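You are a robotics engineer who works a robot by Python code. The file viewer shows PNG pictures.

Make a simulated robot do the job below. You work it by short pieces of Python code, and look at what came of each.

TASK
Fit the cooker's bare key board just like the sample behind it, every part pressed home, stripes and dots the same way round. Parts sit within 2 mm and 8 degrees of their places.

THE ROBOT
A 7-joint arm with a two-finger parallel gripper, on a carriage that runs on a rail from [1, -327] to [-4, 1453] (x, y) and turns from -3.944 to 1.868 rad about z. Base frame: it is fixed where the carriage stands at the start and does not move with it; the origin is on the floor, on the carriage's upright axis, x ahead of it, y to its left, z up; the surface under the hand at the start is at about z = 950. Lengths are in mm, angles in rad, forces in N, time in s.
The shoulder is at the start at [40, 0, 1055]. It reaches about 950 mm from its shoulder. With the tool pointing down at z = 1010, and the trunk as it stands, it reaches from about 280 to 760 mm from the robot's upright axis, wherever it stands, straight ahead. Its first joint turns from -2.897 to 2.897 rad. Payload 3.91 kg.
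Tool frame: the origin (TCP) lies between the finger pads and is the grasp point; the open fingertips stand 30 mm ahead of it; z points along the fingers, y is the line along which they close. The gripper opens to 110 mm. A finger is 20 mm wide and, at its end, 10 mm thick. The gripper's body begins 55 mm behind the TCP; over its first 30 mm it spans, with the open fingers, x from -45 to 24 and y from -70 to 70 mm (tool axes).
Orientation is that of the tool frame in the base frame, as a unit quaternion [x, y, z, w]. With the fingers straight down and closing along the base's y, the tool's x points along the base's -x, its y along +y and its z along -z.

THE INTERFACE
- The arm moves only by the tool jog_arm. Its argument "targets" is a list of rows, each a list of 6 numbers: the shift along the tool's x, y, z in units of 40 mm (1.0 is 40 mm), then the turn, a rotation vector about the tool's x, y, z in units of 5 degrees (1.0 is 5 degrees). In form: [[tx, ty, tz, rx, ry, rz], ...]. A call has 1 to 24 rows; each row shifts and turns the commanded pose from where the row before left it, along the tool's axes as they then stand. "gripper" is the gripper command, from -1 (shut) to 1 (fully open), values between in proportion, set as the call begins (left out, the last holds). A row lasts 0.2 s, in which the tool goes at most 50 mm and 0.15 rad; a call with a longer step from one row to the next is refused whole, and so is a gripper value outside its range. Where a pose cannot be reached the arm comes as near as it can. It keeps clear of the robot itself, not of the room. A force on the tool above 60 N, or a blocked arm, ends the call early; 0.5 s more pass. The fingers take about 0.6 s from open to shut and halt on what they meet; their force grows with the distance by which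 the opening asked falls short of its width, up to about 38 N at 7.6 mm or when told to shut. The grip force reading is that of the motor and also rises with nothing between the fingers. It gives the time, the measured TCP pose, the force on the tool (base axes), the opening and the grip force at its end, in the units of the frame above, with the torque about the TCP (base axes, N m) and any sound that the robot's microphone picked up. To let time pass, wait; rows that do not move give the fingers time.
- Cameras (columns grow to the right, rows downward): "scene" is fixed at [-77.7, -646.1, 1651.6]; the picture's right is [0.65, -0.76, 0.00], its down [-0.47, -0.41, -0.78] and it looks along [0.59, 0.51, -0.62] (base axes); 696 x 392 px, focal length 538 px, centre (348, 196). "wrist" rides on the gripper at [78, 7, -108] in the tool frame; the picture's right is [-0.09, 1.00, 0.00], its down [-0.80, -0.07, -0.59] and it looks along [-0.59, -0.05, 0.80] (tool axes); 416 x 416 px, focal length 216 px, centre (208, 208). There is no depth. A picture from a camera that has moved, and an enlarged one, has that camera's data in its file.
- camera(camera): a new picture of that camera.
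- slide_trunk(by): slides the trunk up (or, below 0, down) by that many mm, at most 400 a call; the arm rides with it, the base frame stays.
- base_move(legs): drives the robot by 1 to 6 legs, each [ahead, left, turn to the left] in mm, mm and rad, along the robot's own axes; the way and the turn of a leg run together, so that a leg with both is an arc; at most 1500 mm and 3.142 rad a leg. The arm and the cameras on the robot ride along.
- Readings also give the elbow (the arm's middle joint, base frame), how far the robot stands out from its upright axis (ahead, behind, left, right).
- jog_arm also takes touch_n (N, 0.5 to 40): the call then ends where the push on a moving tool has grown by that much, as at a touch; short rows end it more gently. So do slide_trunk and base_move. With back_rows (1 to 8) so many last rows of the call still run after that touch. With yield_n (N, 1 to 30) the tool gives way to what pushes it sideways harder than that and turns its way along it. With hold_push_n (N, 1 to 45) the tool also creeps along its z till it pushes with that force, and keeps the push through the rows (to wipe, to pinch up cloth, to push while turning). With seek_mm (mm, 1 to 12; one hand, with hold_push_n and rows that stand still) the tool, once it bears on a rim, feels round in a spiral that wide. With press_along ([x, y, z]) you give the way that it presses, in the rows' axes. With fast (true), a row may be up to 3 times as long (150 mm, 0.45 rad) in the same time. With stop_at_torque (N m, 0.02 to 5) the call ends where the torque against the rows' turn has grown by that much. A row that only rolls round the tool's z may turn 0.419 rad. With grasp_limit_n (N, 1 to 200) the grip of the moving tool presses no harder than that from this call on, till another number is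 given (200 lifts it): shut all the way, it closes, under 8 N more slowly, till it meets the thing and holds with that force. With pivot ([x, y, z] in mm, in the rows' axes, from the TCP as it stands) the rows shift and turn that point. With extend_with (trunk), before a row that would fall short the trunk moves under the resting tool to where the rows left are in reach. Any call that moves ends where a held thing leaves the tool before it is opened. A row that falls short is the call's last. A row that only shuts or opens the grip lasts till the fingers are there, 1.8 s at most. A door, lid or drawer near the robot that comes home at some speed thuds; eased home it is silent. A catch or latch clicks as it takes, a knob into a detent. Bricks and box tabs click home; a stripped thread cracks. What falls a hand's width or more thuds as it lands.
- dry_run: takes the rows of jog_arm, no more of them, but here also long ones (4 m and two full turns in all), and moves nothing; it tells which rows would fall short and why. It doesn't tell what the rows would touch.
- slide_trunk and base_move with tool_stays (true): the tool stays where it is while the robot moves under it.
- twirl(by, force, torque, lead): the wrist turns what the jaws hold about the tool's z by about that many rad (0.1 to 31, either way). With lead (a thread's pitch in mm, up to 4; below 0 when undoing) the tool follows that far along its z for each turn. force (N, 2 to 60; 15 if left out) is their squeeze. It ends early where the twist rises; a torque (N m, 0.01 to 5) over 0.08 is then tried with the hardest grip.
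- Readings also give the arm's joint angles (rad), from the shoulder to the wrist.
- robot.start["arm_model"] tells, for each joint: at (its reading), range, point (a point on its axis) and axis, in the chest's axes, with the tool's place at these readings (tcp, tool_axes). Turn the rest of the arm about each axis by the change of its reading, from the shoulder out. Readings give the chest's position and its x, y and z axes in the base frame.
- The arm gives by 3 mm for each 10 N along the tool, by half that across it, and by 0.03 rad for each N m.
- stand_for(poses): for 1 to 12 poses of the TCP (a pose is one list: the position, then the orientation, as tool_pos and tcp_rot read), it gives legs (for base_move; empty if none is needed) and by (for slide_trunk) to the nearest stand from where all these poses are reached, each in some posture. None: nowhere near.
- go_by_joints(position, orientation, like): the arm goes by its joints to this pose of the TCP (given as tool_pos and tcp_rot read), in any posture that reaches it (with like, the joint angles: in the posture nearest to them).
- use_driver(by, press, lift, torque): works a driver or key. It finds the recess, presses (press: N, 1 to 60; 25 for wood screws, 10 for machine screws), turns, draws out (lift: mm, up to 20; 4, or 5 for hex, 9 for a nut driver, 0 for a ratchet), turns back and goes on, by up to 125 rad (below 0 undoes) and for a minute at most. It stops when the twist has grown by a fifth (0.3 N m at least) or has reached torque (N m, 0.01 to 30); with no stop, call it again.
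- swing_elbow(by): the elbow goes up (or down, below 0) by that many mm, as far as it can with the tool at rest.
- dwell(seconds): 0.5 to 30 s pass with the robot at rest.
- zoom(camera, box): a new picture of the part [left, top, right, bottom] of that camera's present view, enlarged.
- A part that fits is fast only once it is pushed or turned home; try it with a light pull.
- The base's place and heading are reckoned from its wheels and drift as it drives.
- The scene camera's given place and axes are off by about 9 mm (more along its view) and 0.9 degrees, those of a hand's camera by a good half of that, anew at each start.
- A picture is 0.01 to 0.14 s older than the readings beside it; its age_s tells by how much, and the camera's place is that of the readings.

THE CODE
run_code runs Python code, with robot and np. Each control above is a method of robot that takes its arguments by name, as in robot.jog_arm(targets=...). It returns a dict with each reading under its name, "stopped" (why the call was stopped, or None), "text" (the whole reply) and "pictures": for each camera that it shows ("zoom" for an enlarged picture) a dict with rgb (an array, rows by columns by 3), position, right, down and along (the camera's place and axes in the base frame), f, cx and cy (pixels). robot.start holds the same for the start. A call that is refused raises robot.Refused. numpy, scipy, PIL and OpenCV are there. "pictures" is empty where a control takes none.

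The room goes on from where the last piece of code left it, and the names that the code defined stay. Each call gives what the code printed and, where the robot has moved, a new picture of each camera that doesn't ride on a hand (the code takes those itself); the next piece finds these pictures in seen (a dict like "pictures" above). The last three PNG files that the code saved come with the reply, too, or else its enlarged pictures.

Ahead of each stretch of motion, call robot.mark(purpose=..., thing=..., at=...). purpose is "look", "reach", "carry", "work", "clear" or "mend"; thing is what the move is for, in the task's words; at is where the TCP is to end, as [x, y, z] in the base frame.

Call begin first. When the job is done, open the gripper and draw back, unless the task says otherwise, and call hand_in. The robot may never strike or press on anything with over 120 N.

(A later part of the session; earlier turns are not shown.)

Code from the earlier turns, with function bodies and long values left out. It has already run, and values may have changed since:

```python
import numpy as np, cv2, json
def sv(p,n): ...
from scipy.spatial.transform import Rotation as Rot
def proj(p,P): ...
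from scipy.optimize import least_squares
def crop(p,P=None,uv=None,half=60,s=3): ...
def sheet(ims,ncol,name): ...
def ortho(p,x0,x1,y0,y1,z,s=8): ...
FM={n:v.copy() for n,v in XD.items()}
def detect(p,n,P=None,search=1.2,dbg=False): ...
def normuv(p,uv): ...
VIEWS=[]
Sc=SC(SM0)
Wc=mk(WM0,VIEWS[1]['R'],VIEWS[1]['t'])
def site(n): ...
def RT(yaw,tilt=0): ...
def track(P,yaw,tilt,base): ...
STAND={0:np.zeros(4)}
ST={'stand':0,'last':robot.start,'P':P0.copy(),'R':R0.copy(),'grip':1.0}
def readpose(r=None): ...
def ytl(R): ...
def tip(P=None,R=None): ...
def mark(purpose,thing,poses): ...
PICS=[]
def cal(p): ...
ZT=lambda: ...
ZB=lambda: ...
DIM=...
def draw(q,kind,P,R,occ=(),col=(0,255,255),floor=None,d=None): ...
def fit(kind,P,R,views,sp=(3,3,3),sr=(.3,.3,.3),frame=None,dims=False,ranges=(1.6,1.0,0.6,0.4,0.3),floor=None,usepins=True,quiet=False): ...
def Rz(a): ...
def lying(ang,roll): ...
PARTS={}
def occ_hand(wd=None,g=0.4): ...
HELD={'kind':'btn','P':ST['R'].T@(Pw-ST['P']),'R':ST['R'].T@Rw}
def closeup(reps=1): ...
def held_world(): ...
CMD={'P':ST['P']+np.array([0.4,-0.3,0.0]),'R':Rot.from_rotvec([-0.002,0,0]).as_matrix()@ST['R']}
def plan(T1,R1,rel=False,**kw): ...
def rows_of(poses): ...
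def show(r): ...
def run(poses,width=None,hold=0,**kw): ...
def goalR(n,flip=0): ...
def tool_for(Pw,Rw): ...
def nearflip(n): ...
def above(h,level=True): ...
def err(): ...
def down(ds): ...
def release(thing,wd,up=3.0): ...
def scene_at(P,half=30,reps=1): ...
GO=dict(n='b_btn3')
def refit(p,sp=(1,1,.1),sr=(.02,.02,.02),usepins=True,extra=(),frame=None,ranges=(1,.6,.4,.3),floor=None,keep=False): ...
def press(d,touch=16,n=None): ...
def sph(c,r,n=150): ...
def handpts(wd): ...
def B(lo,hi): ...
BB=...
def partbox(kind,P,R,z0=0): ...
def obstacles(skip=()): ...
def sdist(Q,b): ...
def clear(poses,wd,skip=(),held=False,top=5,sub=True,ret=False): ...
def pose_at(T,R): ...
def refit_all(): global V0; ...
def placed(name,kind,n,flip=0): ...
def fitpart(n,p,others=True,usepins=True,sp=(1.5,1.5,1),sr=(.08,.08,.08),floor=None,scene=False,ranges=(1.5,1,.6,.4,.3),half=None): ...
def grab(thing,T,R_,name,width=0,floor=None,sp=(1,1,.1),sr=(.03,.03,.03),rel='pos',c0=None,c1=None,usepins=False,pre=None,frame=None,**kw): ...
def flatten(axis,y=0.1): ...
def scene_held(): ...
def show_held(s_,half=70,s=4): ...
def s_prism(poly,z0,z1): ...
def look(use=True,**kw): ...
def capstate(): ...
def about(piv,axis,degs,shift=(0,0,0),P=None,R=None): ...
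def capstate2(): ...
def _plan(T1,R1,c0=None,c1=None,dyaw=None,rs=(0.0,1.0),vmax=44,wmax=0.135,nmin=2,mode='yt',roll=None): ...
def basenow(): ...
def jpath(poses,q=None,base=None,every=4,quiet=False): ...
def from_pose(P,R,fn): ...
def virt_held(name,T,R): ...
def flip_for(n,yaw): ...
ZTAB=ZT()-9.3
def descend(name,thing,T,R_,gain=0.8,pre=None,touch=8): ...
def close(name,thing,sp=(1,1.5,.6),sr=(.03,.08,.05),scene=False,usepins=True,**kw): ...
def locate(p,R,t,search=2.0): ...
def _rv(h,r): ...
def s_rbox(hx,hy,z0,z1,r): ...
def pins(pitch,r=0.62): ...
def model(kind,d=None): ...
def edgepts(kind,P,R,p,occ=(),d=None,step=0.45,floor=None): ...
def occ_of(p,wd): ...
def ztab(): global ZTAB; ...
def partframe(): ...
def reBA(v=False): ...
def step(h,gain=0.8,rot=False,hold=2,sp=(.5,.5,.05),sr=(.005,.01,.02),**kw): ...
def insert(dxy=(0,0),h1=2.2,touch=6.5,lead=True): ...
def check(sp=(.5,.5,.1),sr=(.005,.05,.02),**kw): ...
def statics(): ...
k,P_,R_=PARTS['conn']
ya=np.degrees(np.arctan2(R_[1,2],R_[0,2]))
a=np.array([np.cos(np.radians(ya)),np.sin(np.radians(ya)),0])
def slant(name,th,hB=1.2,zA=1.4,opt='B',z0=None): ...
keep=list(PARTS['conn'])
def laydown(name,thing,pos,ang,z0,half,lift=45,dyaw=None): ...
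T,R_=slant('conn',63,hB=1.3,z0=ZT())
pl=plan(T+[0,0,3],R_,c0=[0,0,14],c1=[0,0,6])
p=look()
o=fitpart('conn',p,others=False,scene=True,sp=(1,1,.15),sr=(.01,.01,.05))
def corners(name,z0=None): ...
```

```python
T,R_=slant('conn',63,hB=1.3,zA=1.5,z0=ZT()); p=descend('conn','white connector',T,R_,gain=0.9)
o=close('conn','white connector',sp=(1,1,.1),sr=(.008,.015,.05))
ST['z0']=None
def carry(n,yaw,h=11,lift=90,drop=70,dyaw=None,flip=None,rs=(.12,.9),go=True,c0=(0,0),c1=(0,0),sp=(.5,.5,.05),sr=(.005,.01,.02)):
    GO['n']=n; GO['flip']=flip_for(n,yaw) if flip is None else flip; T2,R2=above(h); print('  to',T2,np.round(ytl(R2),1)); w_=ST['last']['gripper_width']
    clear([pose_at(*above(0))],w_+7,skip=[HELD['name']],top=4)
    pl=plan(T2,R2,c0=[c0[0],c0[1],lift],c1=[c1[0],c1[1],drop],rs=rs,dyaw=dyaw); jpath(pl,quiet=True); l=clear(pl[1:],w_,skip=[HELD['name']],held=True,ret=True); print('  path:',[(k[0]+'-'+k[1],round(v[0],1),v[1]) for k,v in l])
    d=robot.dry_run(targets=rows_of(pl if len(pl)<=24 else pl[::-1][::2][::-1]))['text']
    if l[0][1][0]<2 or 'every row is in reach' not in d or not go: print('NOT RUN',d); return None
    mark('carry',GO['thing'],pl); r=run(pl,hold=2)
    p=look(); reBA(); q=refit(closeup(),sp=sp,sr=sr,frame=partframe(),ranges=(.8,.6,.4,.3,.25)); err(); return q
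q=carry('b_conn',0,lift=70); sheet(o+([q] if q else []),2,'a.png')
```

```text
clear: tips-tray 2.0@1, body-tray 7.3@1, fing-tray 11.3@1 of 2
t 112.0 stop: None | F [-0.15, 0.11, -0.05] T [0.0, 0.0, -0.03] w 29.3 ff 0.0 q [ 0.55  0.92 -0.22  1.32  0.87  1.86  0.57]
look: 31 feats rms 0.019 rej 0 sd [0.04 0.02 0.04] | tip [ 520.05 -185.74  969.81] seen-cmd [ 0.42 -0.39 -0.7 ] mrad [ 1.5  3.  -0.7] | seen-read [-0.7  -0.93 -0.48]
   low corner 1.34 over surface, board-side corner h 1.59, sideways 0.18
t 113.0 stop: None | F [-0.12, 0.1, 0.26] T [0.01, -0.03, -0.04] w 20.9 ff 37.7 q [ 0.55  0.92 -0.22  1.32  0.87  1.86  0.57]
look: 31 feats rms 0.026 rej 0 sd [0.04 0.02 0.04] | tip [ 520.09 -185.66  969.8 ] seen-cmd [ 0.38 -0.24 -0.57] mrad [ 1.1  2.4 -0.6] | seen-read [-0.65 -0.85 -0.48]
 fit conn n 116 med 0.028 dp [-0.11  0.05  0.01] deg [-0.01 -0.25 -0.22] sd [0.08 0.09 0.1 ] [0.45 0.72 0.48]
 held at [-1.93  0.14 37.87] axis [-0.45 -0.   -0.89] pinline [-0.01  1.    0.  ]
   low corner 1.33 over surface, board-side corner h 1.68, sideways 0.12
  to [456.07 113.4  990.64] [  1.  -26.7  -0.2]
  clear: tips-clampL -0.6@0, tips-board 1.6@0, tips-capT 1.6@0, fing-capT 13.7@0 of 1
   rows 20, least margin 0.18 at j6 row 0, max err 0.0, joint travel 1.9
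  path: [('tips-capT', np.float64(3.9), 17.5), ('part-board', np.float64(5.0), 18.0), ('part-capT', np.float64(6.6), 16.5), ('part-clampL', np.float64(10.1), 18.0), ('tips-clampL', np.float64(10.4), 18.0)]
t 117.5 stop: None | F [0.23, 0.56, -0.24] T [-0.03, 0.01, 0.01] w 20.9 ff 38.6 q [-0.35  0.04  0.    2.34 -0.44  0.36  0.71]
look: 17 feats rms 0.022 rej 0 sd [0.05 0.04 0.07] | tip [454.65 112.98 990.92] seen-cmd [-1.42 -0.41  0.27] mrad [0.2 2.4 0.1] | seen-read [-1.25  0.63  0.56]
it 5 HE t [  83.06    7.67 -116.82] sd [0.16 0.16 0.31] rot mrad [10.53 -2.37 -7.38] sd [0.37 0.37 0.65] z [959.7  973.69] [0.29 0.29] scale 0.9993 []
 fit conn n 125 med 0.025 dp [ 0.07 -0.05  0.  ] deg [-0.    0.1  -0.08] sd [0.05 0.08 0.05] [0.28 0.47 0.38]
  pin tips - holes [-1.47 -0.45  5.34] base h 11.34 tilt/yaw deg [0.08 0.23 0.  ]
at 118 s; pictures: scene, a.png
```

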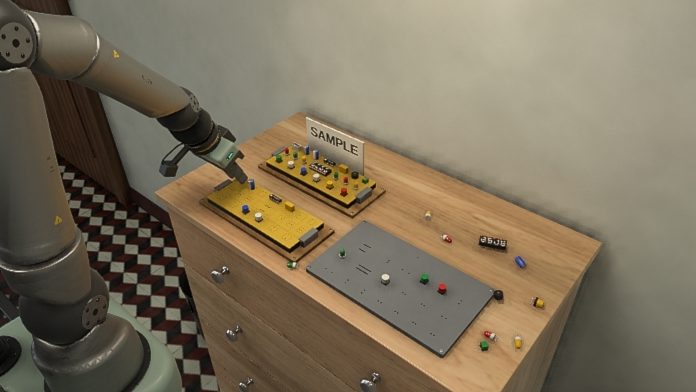

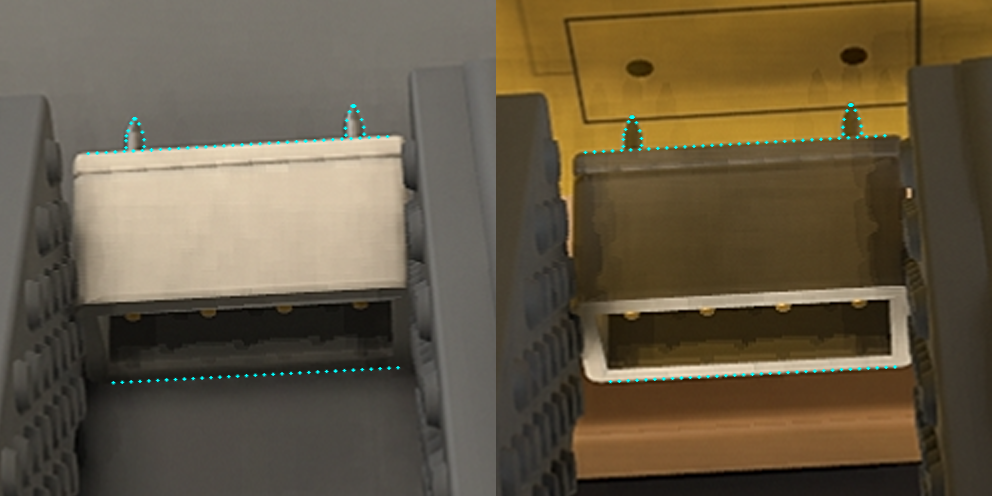

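```python
p=cal(PICS[-1]); C=np.array([432,131,ZB()+2])
q1=crop(p,C,half=150,s=2.5); q2=crop(Sc,C+[0,5,0],half=75,s=5)
for q in(q1,q2): 
    for P_ in([450,130,ZB()+2],[410,130,ZB()+2]): u,v=proj(q,np.array(P_,float)); cv2.circle(q['rgb'],(int(u),int(v)),2,(255,0,255),-1)
sheet([q1,q2],2,'a.png'); qq=(q1,q2)
```

```text
at 118 s; pictures: a.png
```

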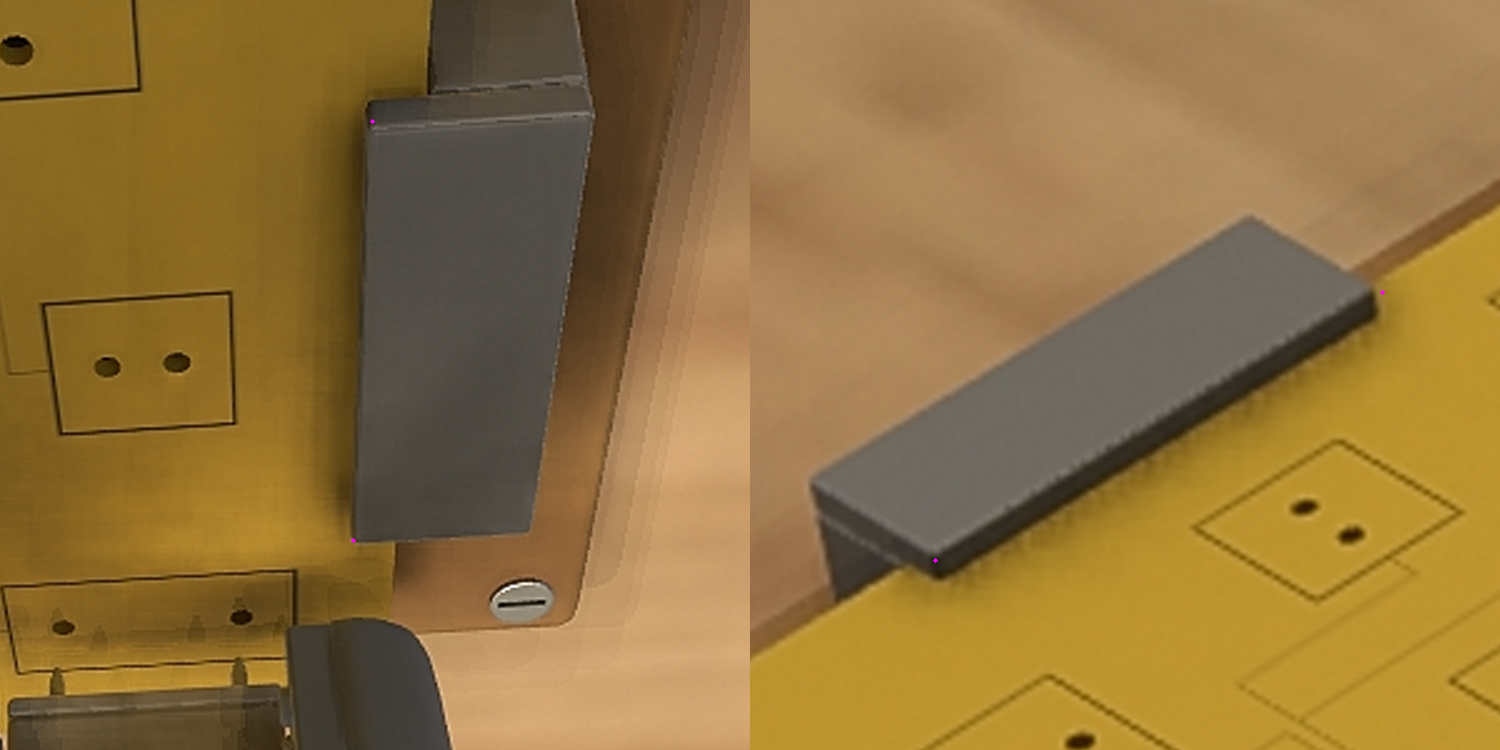

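```python
q=step(7.0,gain=0.75); sv(q,'a.png')
```

```text
t 118.2 stop: None | F [0.07, -0.02, 0.82] T [0.03, -0.03, 0.0] w 20.9 ff 37.7 q [-0.35  0.05 -0.    2.34 -0.45  0.35  0.73]
look: 15 feats rms 0.021 rej 0 sd [0.06 0.04 0.08] | tip [456.38 113.81 986.87] seen-cmd [-0.94  0.2   0.6 ] mrad [ 0.5  2.  -2.2] | seen-read [ 0.18 -0.12 -0.49]
 fit conn n 123 med 0.031 dp [0.11 0.03 0.  ] deg [-0.01  0.07 -0.17] sd [0.06 0.08 0.05] [0.28 0.49 0.4 ]
  pin tips - holes [-0.17  0.5   1.41] base h 7.41 tilt/yaw deg [ 0.2   0.22 -0.13]
at 118 s; pictures: scene, a.png
```

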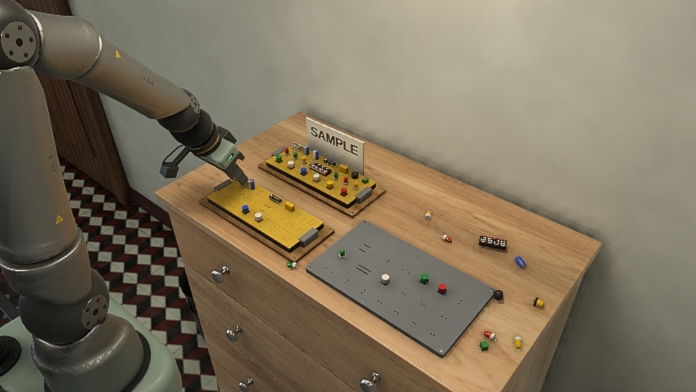

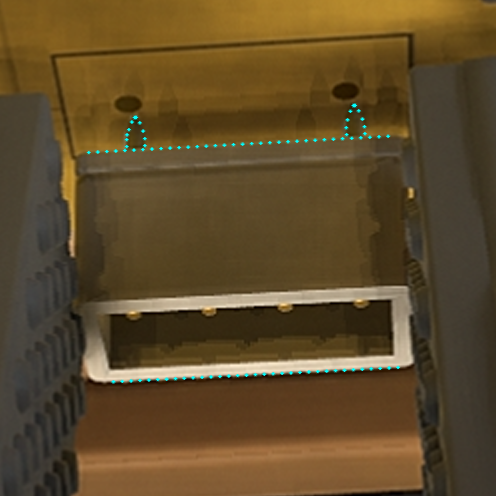

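```python
r=insert(dxy=(-0.05,-0.05),h1=-1.0,touch=10); sv(check(),'a.png')
```

```text
t 121.3 stop: stopped in row 11: the force on the tool changed by as much as was asked; the commanded pose now lies on the row's line, as far along as the tool got | F [1.3, 0.4, 0.4] T [0.07, -0.05, -0.1] w 20.9 ff 38.4 q [-0.35  0.06 -0.    2.34 -0.47  0.33  0.75]
   > stopped in row 11: the force on the tool changed by as much as was asked; the commanded pose now lies on the row's line, as far along as the tool got
look: 15 feats rms 0.018 rej 0 sd [0.05 0.04 0.07] | tip [456.4  112.97 981.  ] seen-cmd [-0.38 -0.77  0.35] mrad [-1.  -0.4  1.2] | seen-read [-0.4  -0.76  0.34]
 fit conn n 88 med 0.053 dp [-0.93 -0.    0.01] deg [ 0.   10.59 -0.07] sd [0.08 0.5  0.1 ] [0.28 0.79 0.42]
  pin tips - holes [-1.26 -0.4  -5.4 ] base h 0.50 tilt/yaw deg [-0.02 10.75 -0.17]
at 121 s; pictures: scene, a.png
```

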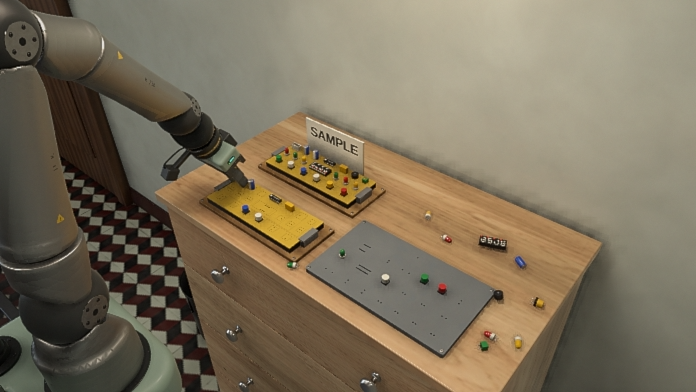

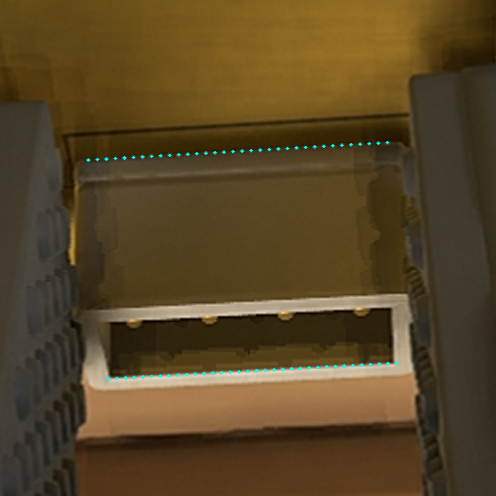

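```python
pc=closeup(reps=2); HELD['P0']=HELD['P0']+HELD['R0'][:,2]*0.35
q=refit(pc,sp=(.5,.5,.1),sr=(.005,.012,.02),floor=ZB(),frame=partframe(),ranges=(.35,.3,.25)); err()
s_=scene_held(); sheet([q,show_held(s_,s=3,half=84)],2,'a.png')
```

```text
fit conn n 87 med 0.022 dp [-0.24  0.    0.  ] deg [ 0.    0.   -0.02] sd [0.06 0.5  0.1 ] [0.28 0.63 0.37]
  pin tips - holes [-0.19 -0.39 -4.45] base h 1.55 tilt/yaw deg [ 0.09  0.16 -0.21]
at 121 s; pictures: a.png
```

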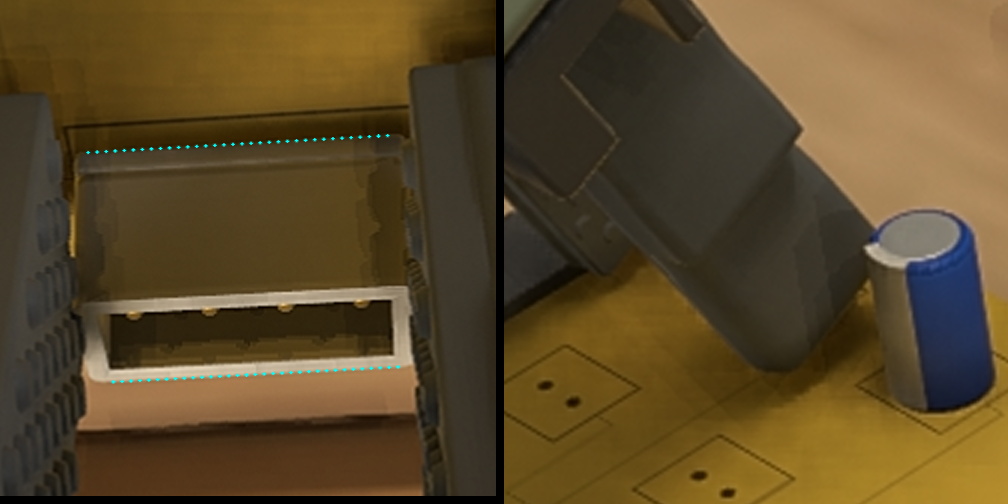

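```python
HELD['P0']=HELD['P']
def check(sp=(.5,.5,.1),sr=(.005,.012,.02),ranges=(.5,.35,.3,.25),**kw):
    p=look(use=False); q=refit(closeup(),sp=sp,sr=sr,floor=ZB(),frame=partframe(),ranges=ranges,**kw); err(); return q
r=press(5.2,touch=16); sv(check(),'a.png')
```

```text
t 122.7 stop: None | F [-1.07, -1.86, 14.79] T [0.11, -0.09, -0.16] w 20.9 ff 37.8 q [-0.35  0.06 -0.01  2.35 -0.48  0.31  0.76]
   > heard: snap
look: 14 feats rms 0.016 rej 0 sd [0.05 0.06 0.08] | tip [456.33 112.93 980.84] seen-cmd [-0.06 -0.04  5.04] mrad [ 6.6 -9.4  1.7] | seen-read [-0.41 -0.81  0.36]
 fit conn n 87 med 0.027 dp [-0.01  0.    0.  ] deg [ 0.   -0.   -0.02] sd [0.08 0.5  0.1 ] [0.28 0.63 0.42]
  pin tips - holes [-0.14 -0.35 -4.57] base h 1.43 tilt/yaw deg [ 0.48 -0.38 -0.11]
at 123 s; pictures: scene, a.png
```

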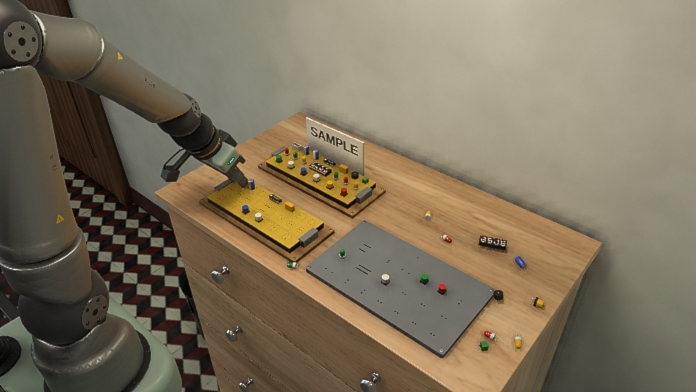

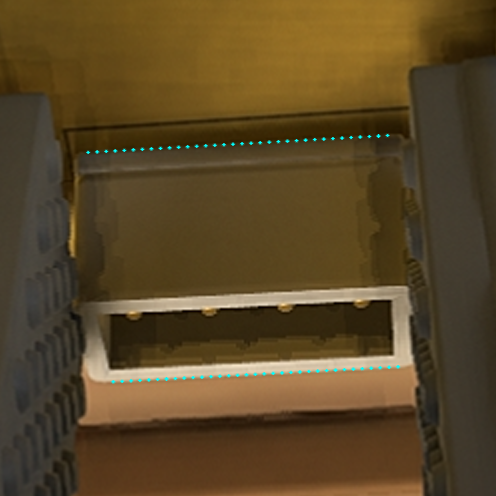

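```python
placed('conn','conn','b_conn',GO['flip']); PARTS['conn'][1]=PARTS['conn'][1]+[0,0,1.4]
release('white connector',26,up=5.5)
T=site('b_conn')+[0,0,16.5]; pl=plan(T,RT(0.3),c0=[0,0,8],c1=[0,0,2],vmax=20); clear(pl,26,skip=['conn']); mark('work','white connector',pl); r=run(pl,hold=1)
p=look(); print(tip()-site('b_conn'))
pl=down([0,0.1,1.3,2.6,3.9,5.2,6.5,7.6,8.6]); mark('work','white connector',pl); r=run(pl,width=8,touch_n=16,hold=2)
p=look(use=False); print(tip()-site('b_conn')); sv(crop(p,site('b_conn'),half=110,s=2.5),'a.png')
```

```text
t 123.4 stop: None | F [-1.1, -1.4, -0.4] T [-0.01, 0.05, 0.0] w 25.9 ff 0.0 q [-0.35  0.06 -0.    2.34 -0.47  0.33  0.74]
  clear: tips-capT 2.1@0, tips-clampL 3.5@0, tips-board 5.7@0, fing-capT 16.7@0, tips-base 19.3@0 of 6
t 125.0 stop: None | F [0.1, -0.2, -0.5] T [-0.02, 0.0, 0.0] w 26.1 ff 0.0 q [-0.22  0.25  0.05  1.98 -0.02  0.91  0.26]
look: 17 feats rms 0.013 rej 0 sd [0.12 0.05 0.07] | tip [463.37 114.09 989.97] seen-cmd [ 1.7   0.45 -0.22] mrad [ 2.  -2.9  7.1] | seen-read [0.48 0.73 0.17]
[ 1.7   0.45 16.28]
t 127.5 stop: None | F [-0.51, -0.29, 12.92] T [-0.03, 0.02, -0.02] w 8.3 ff 0.4 q [-0.22  0.25  0.05  1.99 -0.02  0.9   0.27]
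look: 17 feats rms 0.014 rej 0 sd [0.12 0.05 0.07] | tip [462.56 114.27 985.82] seen-cmd [0.55 0.54 4.28] mrad [ 1.7 -4.6  6. ] | seen-read [ 1.51 -0.1   0.92]
[ 0.89  0.63 12.14]
at 128 s; pictures: scene, a.png
```

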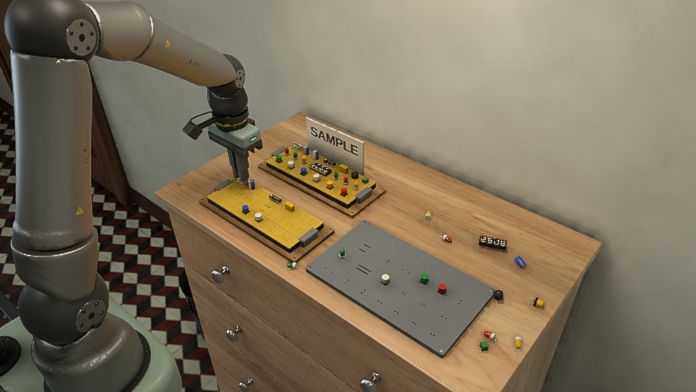

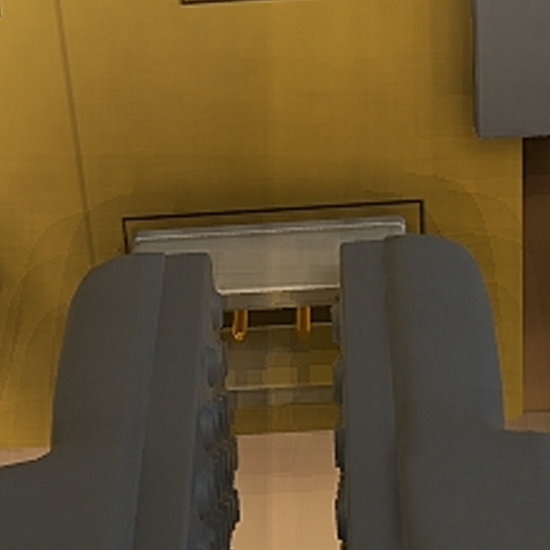

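```python
PARTS['conn'][1]=site('b_conn')
pl=plan(tip(CMD['P'],CMD['R'])+[8,-25,58],RT(0.3),c0=[0,0,30],c1=[0,-12,-10]); clear(pl[1:],24,skip=['conn']); mark('clear','white connector',pl); r=run(pl,width=24)
robot.mark(purpose='reach',thing='red key',at=[float(v) for v in CMD['P']+[1,-318,0]])
r=robot.base_move(legs=[[0.9,-318,0]]); ST['last']=r; show(r); print(r['robot x, y, heading'],r['chest position'],r['chest axes'],r['tool_pos'])
ST['stand']=1; STAND[1]=np.zeros(4); CMD['P'],CMD['R']=readpose(); ST['rebase']=True
p=look(); sv(crop(p,tip()-[0,0,70],half=400,s=1),'a.png')
```

```text
clear: tips-capT 20.2@0, tips-board 40.7@0 of 3
t 128.6 stop: None | F [-0.3, 0.6, 0.3] T [0.0, 0.02, 0.01] w 24.4 ff 0.1 q [-0.18  0.19  0.04  1.9  -0.01  1.05  0.2 ]
t 130.6 stop: None | F [0.6, 0.1, -0.5] T [0.02, 0.02, 0.03] w 24.4 ff 0.1 q [-0.17  0.19  0.04  1.9  -0.01  1.05  0.2 ]
[-2.0, -317.6, -0.001] [1.0, -317.9, 1055.5] [[1.0, -0.0019, 0.0], [0.0019, 1.0, 0.0007], [0.0, -0.0007, 1.0]] [471.7, -228.6, 1069.3]
look: 33 feats rms 0.020 rej 1 sd [0.05 0.03 0.01] | tip [ 471.43 -229.62 1039.26] seen-cmd [-0.21 -0.9  -0.04] mrad [ 2.3 -0.2 -1.2] | seen-read [-0.22 -0.97 -0.04]
at 131 s; pictures: scene, a.png
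```

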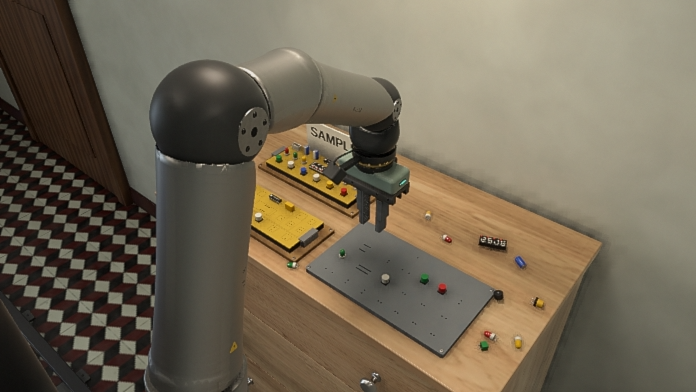

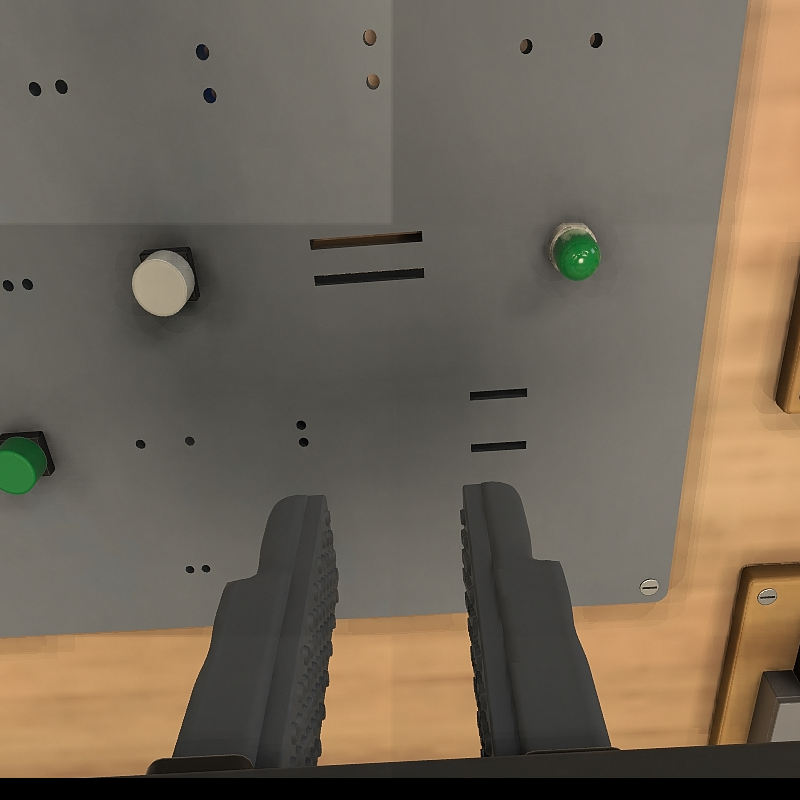

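```python
def approach(name,thing,T,R_,wd,lift=60,drop=55,skip=(),dyaw=None,rs=(.1,.9),c0=(0,0),c1=(0,0),minc=3,go=True):
    pl=plan(T,R_,c0=[c0[0],c0[1],lift],c1=[c1[0],c1[1],drop],rs=rs,dyaw=dyaw); jpath(pl,quiet=True)
    l=clear(pl[1:],max(wd,ST['last']['gripper_width']),skip=list(skip)+[name],ret=True); print('  path:',[(k[0]+'-'+k[1],round(float(v[0]),1),v[1]) for k,v in l])
    d=robot.dry_run(targets=rows_of(pl if len(pl)<=24 else pl[::-1][::2][::-1]))['text']
    if (l and l[0][1][0]<minc) or 'every row is in reach' not in d or not go: print('NOT RUN',d); return None
    mark('reach',thing,pl); r=run(pl,width=wd,hold=2); p=look(); reBA(); return cal(p)
def tray_key(name,thing,n,lift=50,skip=()):
    P_=PARTS[name][1]; p=approach(name,thing,np.r_[P_[:2],ZT()+21],RT(0.3),23,lift=lift,skip=skip)
    if p is None: return
    o=fitpart(name,p,usepins=False,sp=(1,1,.3),sr=(.01,.01,.03),floor=ZT()-.1,half=15)
    P_=PARTS[name][1]; PARTS[name][1]=np.r_[P_[:2],ZT()+0.05]; PARTS[name][2]=Rz(np.degrees(np.arctan2(PARTS[name][2][1,0],PARTS[name][2][0,0])))
    o.append(grab(thing,np.r_[P_[:2],ZT()+5.3],RT(0.3),name,floor=ZT()-.1,sp=(1,1,.03),sr=(.005,.005,.03)))
    q=carry(n,0,h=10,lift=60,drop=55,sp=(.05,.5,.5),sr=(.02,.005,.005)); sheet(o+([q] if q else []),3,'a.png')
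tray_key('btnR','red key','b_btn6',lift=0)
```

```text
rows 6, least margin 0.60 at j4 row 5, max err 0.0, joint travel 0.4
  path: [('tips-btnG', 10.0, 4.0), ('tips-tray', 21.0, 4.0), ('tips-table', 30.8, 4.0), ('fing-btnG', 34.0, 4.0)]
t 132.2 stop: None | F [0.17, -0.37, -0.29] T [0.03, 0.0, 0.04] w 23.4 ff 0.1 q [ 0.05  0.28 -0.08  1.97  0.02  0.9  -0.14]
look: 21 feats rms 0.012 rej 0 sd [0.06 0.06 0.03] | tip [ 483.06 -369.74  981.25] seen-cmd [-0.18  1.34  0.54] mrad [-1.6  1.5 -1.8] | seen-read [-1.1   0.11 -0.25]
it 1 HE t [  83.05    7.64 -116.81] sd [0.16 0.16 0.3 ] rot mrad [10.42 -2.39 -7.52] sd [0.35 0.35 0.62] z [959.72 973.7 ] [0.29 0.28] scale 0.9992 [-0.5  -0.4  -0.04 -0.  ]
 fit btn n 748 med 0.079 dp [ 0.01  0.01 -0.02] deg [ 0.03 -0.13 -0.26] sd [0.05 0.04 0.07] [0.24 0.28 0.46]
   btnR [ 483.25 -371.05  959.88] axis [-0.02  0.    1.  ] pinline [-1.   -0.01 -0.02]
  clear: tips-tray 4.9@2, tips-btnG 8.1@0.5, tips-table 14.6@2 of 3
t 133.2 stop: None | F [-0.7, -0.3, -0.6] T [0.0, 0.0, -0.02] w 23.4 ff 0.1 q [ 0.06  0.3  -0.08  1.98  0.03  0.86 -0.15]
t 134.1 stop: None | F [0.02, 0.08, 0.23] T [0.0, -0.02, 0.02] w 11.0 ff 37.9 q [ 0.06  0.3  -0.08  1.98  0.03  0.86 -0.15]
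look: 21 feats rms 0.014 rej 0 sd [0.05 0.05 0.03] | tip [ 483.36 -371.28  964.8 ] seen-cmd [-0.04  0.84  0.22] mrad [-2.5  1.  -1.9] | seen-read [ 0.54  0.73 -0.15]
 fit btn n 88 med 0.024 dp [ 0.16 -0.27 -0.  ] deg [ 0.01 -0.04 -0.07] sd [0.06 0.12 0.03] [0.28 0.26 1.09]
 held at [-0.05 -0.03 35.04] axis [ 0. -0. -1.] pinline [ 1. -0.  0.]
  to [401.32 -81.36 988.74] [ 0.2  0.1 -0.1]
  clear: tips-clampR 3.5@0, tips-board 5.0@0, tips-base 18.7@0, tips-table 28.7@0 of 1
   rows 10, least margin 0.54 at j4 row 4, max err 0.0, joint travel 0.8
  path: [('part-board', np.float64(4.0), 8.0), ('part-btnG', np.float64(11.6), 0.0), ('tips-clampR', np.float64(14.0), 8.0), ('tips-board', np.float64(15.0), 8.0), ('part-clampR', np.float64(16.7), 8.0)]
t 136.6 stop: None | F [0.02, 0.1, -0.27] T [-0.01, 0.05, -0.04] w 11.0 ff 37.8 q [-0.42  0.24  0.18  2.   -0.05  0.91  0.63]
look: 23 feats rms 0.016 rej 0 sd [0.05 0.03 0.04] | tip [401.11 -81.11 988.6 ] seen-cmd [-0.21  0.25 -0.14] mrad [ 0.7 -0.7  0.9] | seen-read [0.96 1.29 0.45]
it 1 HE t [  83.05    7.6  -116.79] sd [0.16 0.16 0.3 ] rot mrad [10.33 -2.39 -7.67] sd [0.34 0.34 0.61] z [959.72 973.7 ] [0.28 0.28] scale 0.9991 [-0.09  0.14 -0.01 -0.  ]
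 fit btn n 104 med 0.036 dp [-0.    0.06 -0.01] deg [-0.04 -0.06 -0.01] sd [0.05 0.12 0.06] [0.85 0.26 0.28]
  pin tips - holes [-0.17  0.31  3.83] base h 9.83 tilt/yaw deg [ 0.05 -0.11  0.01]
at 137 s; pictures: scene, a.png
```

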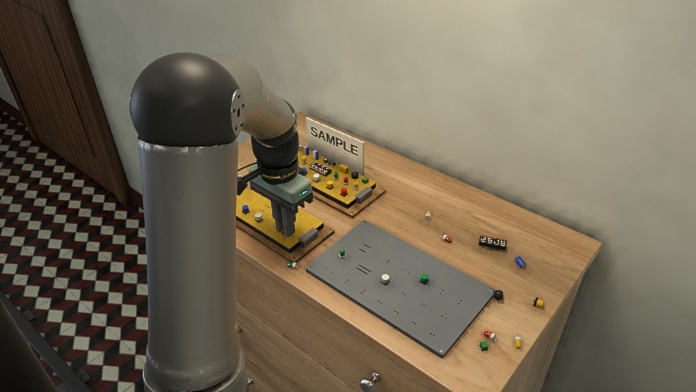

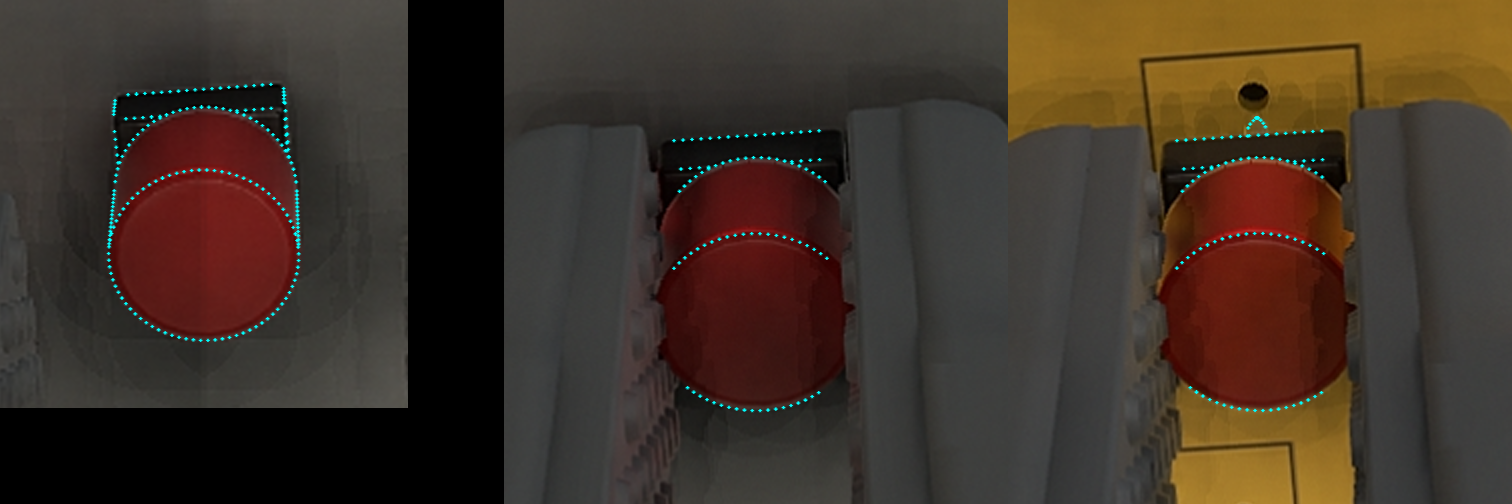

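```python
def home(dxy=(0,0),t1=9,d=6.2,t2=14,**kw):
    r=insert(dxy=dxy,h1=2.2,touch=t1,lead=False)
    if not r['stopped']: r=press(d,touch=t2)
    return check(**kw)
VP=dict(sp=(.3,.5,.5),sr=(.02,.01,.01))
sv(home(dxy=(0.1,0),**VP),'a.png')
```

```text
t 138.7 stop: None | F [0.3, -1.4, 3.3] T [-0.04, -0.01, 0.02] w 11.0 ff 37.9 q [-0.42  0.25  0.18  2.01 -0.06  0.89  0.63]
t 140.2 stop: None | F [-0.87, -0.57, 7.82] T [0.0, 0.06, 0.0] w 11.0 ff 37.5 q [-0.43  0.25  0.18  2.02 -0.06  0.88  0.63]
   > heard: snap
look: 18 feats rms 0.019 rej 0 sd [0.06 0.03 0.05] | tip [401.6  -81.37 978.49] seen-cmd [0.05 0.25 3.62] mrad [ 0.6 -1.1  0.4] | seen-read [ 0.42 -0.21 -0.5 ]
 fit btn n 58 med 0.026 dp [-0.    0.02 -0.03] deg [-0.06 -0.11  0.01] sd [0.28 0.16 0.17] [1.1  0.49 0.55]
  pin tips - holes [ 0.35  0.01 -6.27] base h -0.27 tilt/yaw deg [ 0.03 -0.19 -0.03]
at 140 s; pictures: scene, a.png
```

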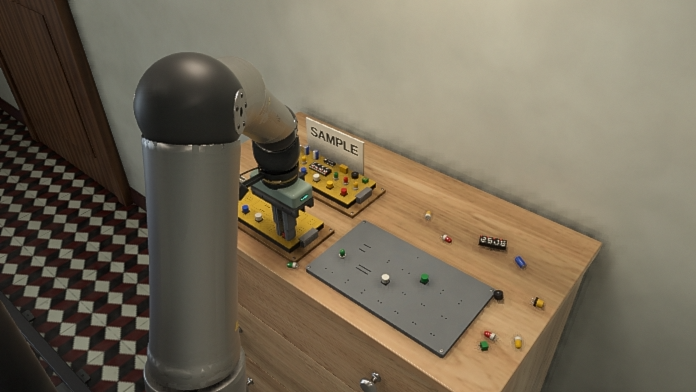

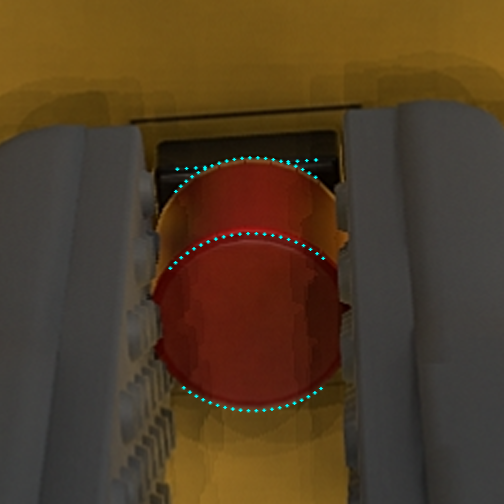

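```python
placed('btnR','btn','b_btn6')
OUT={'btn':(7.42,7.42),'led':(6.58,6.58),'cap':(7.25,7.3),'buzz':(9.0,9.0),'trim':(6.5,6.5),'conn':(6.0,12.1),'film':(5.45,10.6),'icS':(5.7,15.9),'dispS':(10.9,26.0)}
SITES=['b_btn%d'%i for i in range(1,7)]+['b_led%d'%i for i in range(1,7)]+['b_dispS','b_conn','b_cap1','b_cap2','b_icS','b_film','b_buzz','b_trim']
KS={}; Rb=goalR('b_dispS')
for s_ in SITES:
    hx,hy=OUT[s_[2:].rstrip('0123456789')]
    for i,(a,b) in enumerate(((1,1),(1,-1),(-1,1),(-1,-1))):
        n=s_.replace('S','')+'K%d'%i; KS[n]=(a,b); FM[n]=site(s_)+Rb@[a*hx,b*hy,0]
_T={}
def ktemp(a,b,s=10):
    if (a,b) not in _T:
        g=(np.arange(-22,7)+0.0)/s; X_,Y_=np.meshgrid(g,g,indexing='ij')  # inside is negative
        f=lambda d:np.exp(-0.5*(d/0.17)**2)
        t=np.maximum(f(X_)*np.where(Y_<0,1,f(Y_)),f(Y_)*np.where(X_<0,1,f(X_)))
        cx=22;cy=22
        if a>0: t=t[::-1]; cx=6
        if b>0: t=t[:,::-1]; cy=6
        _T[(a,b)]=(np.ascontiguousarray(-t,np.float32),cx,cy)
    return _T[(a,b)]
_detect=detect
def detect(p,n,P=None,search=1.2,dbg=False):
    if n not in KS: return _detect(p,n,P,search,dbg)
    P=FM[n] if P is None else P; a,b=KS[n]; t,cx,cy=ktemp(a,b); m=int(round(search*10)); s=10
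    x1=P[0]+(cx+m+.5)/s; y1=P[1]+(cy+m+.5)/s; L=(29+2*m)/s
    cs=np.array([[x1-i*L,y1-j*L,P[2]] for i in(0,1) for j in(0,1)])
    dep=((cs-p['position'])@p['along']).min()
    if dep<20: return None
    v=P-p['position']
    if p['f']/np.linalg.norm(v)*abs(v[2])/np.linalg.norm(v)<1.7: return None
    uv=proj(p,cs); H,W=p['rgb'].shape[:2]
    if uv.min()<2 or uv[:,0].max()>W-2 or uv[:,1].max()>H-2: return None
    o=ortho(p,x1-L,x1,y1-L,y1,P[2],s).astype(np.float32); g=np.log(o[...,:2].mean(2)+5)
    c=cv2.matchTemplate(g,t,cv2.TM_CCOEFF_NORMED); i,j=np.unravel_index(c.argmax(),c.shape)
    if c[i,j]<0.74 or i in(0,c.shape[0]-1) or j in(0,c.shape[1]-1): return None
    rgb=np.median(o[i:i+29,j:j+29].reshape(-1,3),0)
    if not(rgb[2]<0.62*rgb[0] and rgb[1]>0.6*rgb[0]): return None
    di=0.5*(c[i-1,j]-c[i+1,j])/(c[i-1,j]-2*c[i,j]+c[i+1,j]); dj=0.5*(c[i,j-1]-c[i,j+1])/(c[i,j-1]-2*c[i,j]+c[i,j+1])
    Q=np.array([x1-(i+di+cx+.5)/s,y1-(j+dj+cy+.5)/s,P[2]])
    return (Q,c[i,j]) if dbg else proj(p,Q)
allp=[(Sc,VIEWS[0]),(Wc,VIEWS[1])]+[(cal(x_),x_['view']) for x_ in PICS if len(x_['view']['obs'])>=8]
est={n:[] for n in KS}
for p,v in allp:
    for n in KS:
        d=detect(p,n,search=0.7,dbg=True)
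        if d is not None: est[n].append(d[0]); v['obs'][n]=normuv(p,proj(p,d[0]))
print([len(e) for e in est.values()])
print('scatter',np.median([np.std(np.array(e)[:,:2],0).max() for e in est.values() if len(e)>2]),max(np.std(np.array(e)[:,:2],0).max() for e in est.values() if len(e)>2))
for n,e in est.items():
    if e: FM[n]=np.median(e,0)
    else: FM.pop(n); print('drop',n)
sv(crop(cal(PICS[-1]),site('b_btn6'),half=100,s=2),'a.png')
```

```text
[6, 7, 7, 7, 8, 9, 7, 9, 2, 2, 2, 2, 2, 2, 2, 2, 4, 4, 4, 4, 3, 3, 4, 4, 6, 6, 6, 6, 7, 9, 7, 9, 10, 10, 9, 10, 10, 7, 7, 5, 3, 3, 3, 3, 6, 4, 5, 4, 10, 10, 10, 10, 0, 1, 4, 6, 1, 3, 6, 10, 10, 9, 10, 10, 2, 2, 2, 7, 2, 2, 2, 2, 3, 5, 5, 3, 5, 5, 6, 4]
scatter 0.06521715215402726 0.11959305592085781
drop b_connK0
at 140 s; pictures: a.png
```

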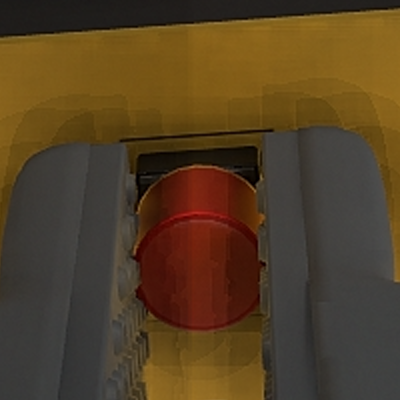

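```python
for n in list(KS):
    m=n.replace('K','KS'); KS[m]=KS.pop(n)
    seenby=[v for v in VIEWS if n in v['obs'] and not v.get('skip') and len(v['obs'])>=5]
    for v in VIEWS:
        if n in v['obs']:
            o_=v['obs'].pop(n)
            if seenby: v['obs'][m]=o_
    if n in FM:
        f_=FM.pop(n)
        if seenby: FM[m]=f_
def pnp(obs,R,t):
    Xs=np.array([FM[n] for n in obs]); ob=np.array(list(obs.values())); w_=np.where(['S' in n for n in obs],0.45,1.)[:,None]
    def f(x):
        q=(Xs-t-x[3:])@(Rot.from_rotvec(x[:3]).as_matrix()@R); return np.r_[((q[:,:2]/q[:,2:]-ob)*q[:,2:]*w_).ravel()/0.025,x[:3]/0.004,x[3:]/2.0]
    s=least_squares(f,np.zeros(6),loss='soft_l1',f_scale=2.5,x_scale=[.001]*3+[.2]*3)
    e=s.fun[:-6].reshape(-1,2)*0.025
    return Rot.from_rotvec(s.x[:3]).as_matrix()@R,t+s.x[3:],np.linalg.norm(e,axis=1),np.sqrt(np.diag(np.linalg.inv(s.jac.T@s.jac)))
reBA(True)
k,P_,R_=PARTS['buzz']; a=R_[:,2]; print(P_-[0,0,ZTAB],a)
def along_axis(a,yaw):
    R=RT(yaw); w_=np.cross(R[:,2],-a); return Rot.from_rotvec(w_/np.linalg.norm(w_)*np.arcsin(np.linalg.norm(w_))).as_matrix()@R
for yaw in(0,90,-90):
  for off,h in((0,4.5),(0,5.5),(4,4.5),(4,3.5)):
    Rg=along_axis(a,yaw); sx=Rg[:,0]*np.sign(-Rg[1,0]) if yaw else Rg[:,0]*np.sign(Rg[0,0])*-1
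    T=P_+a*h+sx*off; print(yaw,off,h,end=''); clear([pose_at(T,Rg)],22,skip=['buzz'],top=3)
```

```text
35 wrist 21 rms 0.007 seen-read [-0.7   0.08 -0.23] mrad [ 2.12 -0.45  0.7 ]
36 wrist 21 rms 0.009 seen-read [ 0.19  0.26 -0.18] mrad [ 1.43 -1.    0.64]
37 wrist 59 rms 0.035 seen-read [0.54 0.74 0.4 ] mrad [1.94 1.01 0.76]
it 4 HE t [  83.04    7.59 -116.78] sd [0.16 0.16 0.3 ] rot mrad [10.33 -2.41 -7.68] sd [0.34 0.34 0.61] z [959.72 973.71] [0.28 0.28] scale 0.9990 [-0.09  0.15 -0.01 -0.  ]
[ 536.12 -450.04    6.68] [0.06 0.29 0.96]
0 0 4.5  clear: tips-tray -5.0@0, tips-table 4.4@0, fing-tray 19.0@0 of 1
0 0 5.5  clear: tips-tray -4.2@0, tips-table 5.3@0, fing-tray 20.0@0 of 1
0 4 4.5  clear: tips-tray -5.0@0, tips-table 4.6@0, fing-tray 19.0@0 of 1
0 4 3.5  clear: tips-tray -6.0@0, tips-table 3.6@0, fing-tray 18.1@0 of 1
90 0 4.5  clear: tips-tray -0.9@0, tips-table 6.9@0, fing-tray 22.8@0 of 1
90 0 5.5  clear: tips-tray -0.1@0, tips-table 7.8@0, fing-tray 23.7@0 of 1
90 4 4.5  clear: tips-tray 2.8@0, tips-table 8.0@0, fing-tray 23.9@0 of 1
90 4 3.5  clear: tips-tray 2.8@0, tips-table 7.1@0, fing-tray 23.0@0 of 1
-90 0 4.5  clear: tips-tray -0.9@0, tips-table 6.9@0, fing-tray 22.8@0 of 1
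-90 0 5.5  clear: tips-tray -0.1@0, tips-table 7.8@0, fing-tray 23.7@0 of 1
-90 4 4.5  clear: tips-tray 2.8@0, tips-table 8.0@0, fing-tray 23.9@0 of 1
-90 4 3.5  clear: tips-tray 2.8@0, tips-table 7.1@0, fing-tray 23.0@0 of 1
at 140 s; pictures: none, as the robot has not moved
```

```python
release('red key',22,up=3.2)
Rg=along_axis(a,79); T=P_+a*19+Rg[:,0]*5
p=approach('buzz','buzzer',T,Rg,24,lift=55,drop=50,skip=['btnR'])
DIM['buzz']=[7.85,9.6]
k,P_,R_=PARTS['buzz']; s_=scene_at(P_,reps=3)
P2,R2,d_=fit('buzz',P_,R_,[(p,occ_hand()),(Sc,()),(s_,occ_hand())],dims=True,sp=(1,1,1),sr=(.1,.1,.1),usepins=False,ranges=(1.5,1,.6,.4,.3)); DIM['buzz']=list(d_)
a=R2[:,2]; y=np.cross([0,0,1],a); y/=np.linalg.norm(y); R2=np.stack([np.cross(y,a),y,a],1); PARTS['buzz']=['buzz',P2,R2]; print(P2-[0,0,ZTAB],a,y,'pin tip z',(P2-a*6)[2]-ZTAB)
def bright(q,g=1.8): q['rgb']=np.clip(q['rgb'].astype(float)*g,0,255).astype(np.uint8); return q
sheet([draw(bright(crop(p,P2,half=80,s=3.5)),'buzz',P2,R2,occ_hand()),draw(crop(Sc,P2,half=46,s=6),'buzz',P2,R2),crop(Sc,P2,half=46,s=6)],3,'a.png')
```

```text
t 140.9 stop: None | F [0.0, 0.1, 0.3] T [-0.01, -0.03, 0.01] w 21.7 ff 0.0 q [-0.43  0.25  0.18  2.02 -0.06  0.88  0.63]
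   rows 14, least margin 0.56 at j4 row 0, max err 0.0, joint travel 2.0
  path: [('tips-tray', 13.6, 12.0), ('tips-table', 23.3, 12.0), ('tips-clampR', 27.7, 0.0), ('tips-board', 29.9, 0.0), ('tips-ledT', 33.3, 1.0)]
t 144.3 stop: None | F [0.52, 0.29, -0.07] T [0.01, 0.04, 0.01] w 24.0 ff 0.1 q [ 0.18  0.45  0.07  1.75 -0.39  1.   -1.28]
look: 8 feats rms 0.010 rej 0 sd [0.21 0.21 0.19] | tip [ 536.3  -448.92  977.57] seen-cmd [-0.02  0.34  1.28] mrad [-0.2 -1.5  0.4] | seen-read [-0.13  1.19 -0.34]
it 1 HE t [  83.01    7.6  -116.82] sd [0.16 0.15 0.3 ] rot mrad [10.35 -2.41 -7.59] sd [0.33 0.34 0.6 ] z [959.75 973.74] [0.28 0.28] scale 0.9991 [-0.2   0.34 -0.04 -0.  ]
 fit buzz n 548 med 0.052 dp [ 0.78  0.42 -0.81] deg [ 1.5  -0.46 -0.41] sd [0.06 0.05 0.08] [0.46 0.89 2.7 ] dims [7.9  9.43]
[ 536.9  -449.68    5.87] [0.05 0.26 0.96] [-0.98  0.2   0.  ] pin tip z 0.08443235750041822
at 144 s; pictures: scene, a.png
```

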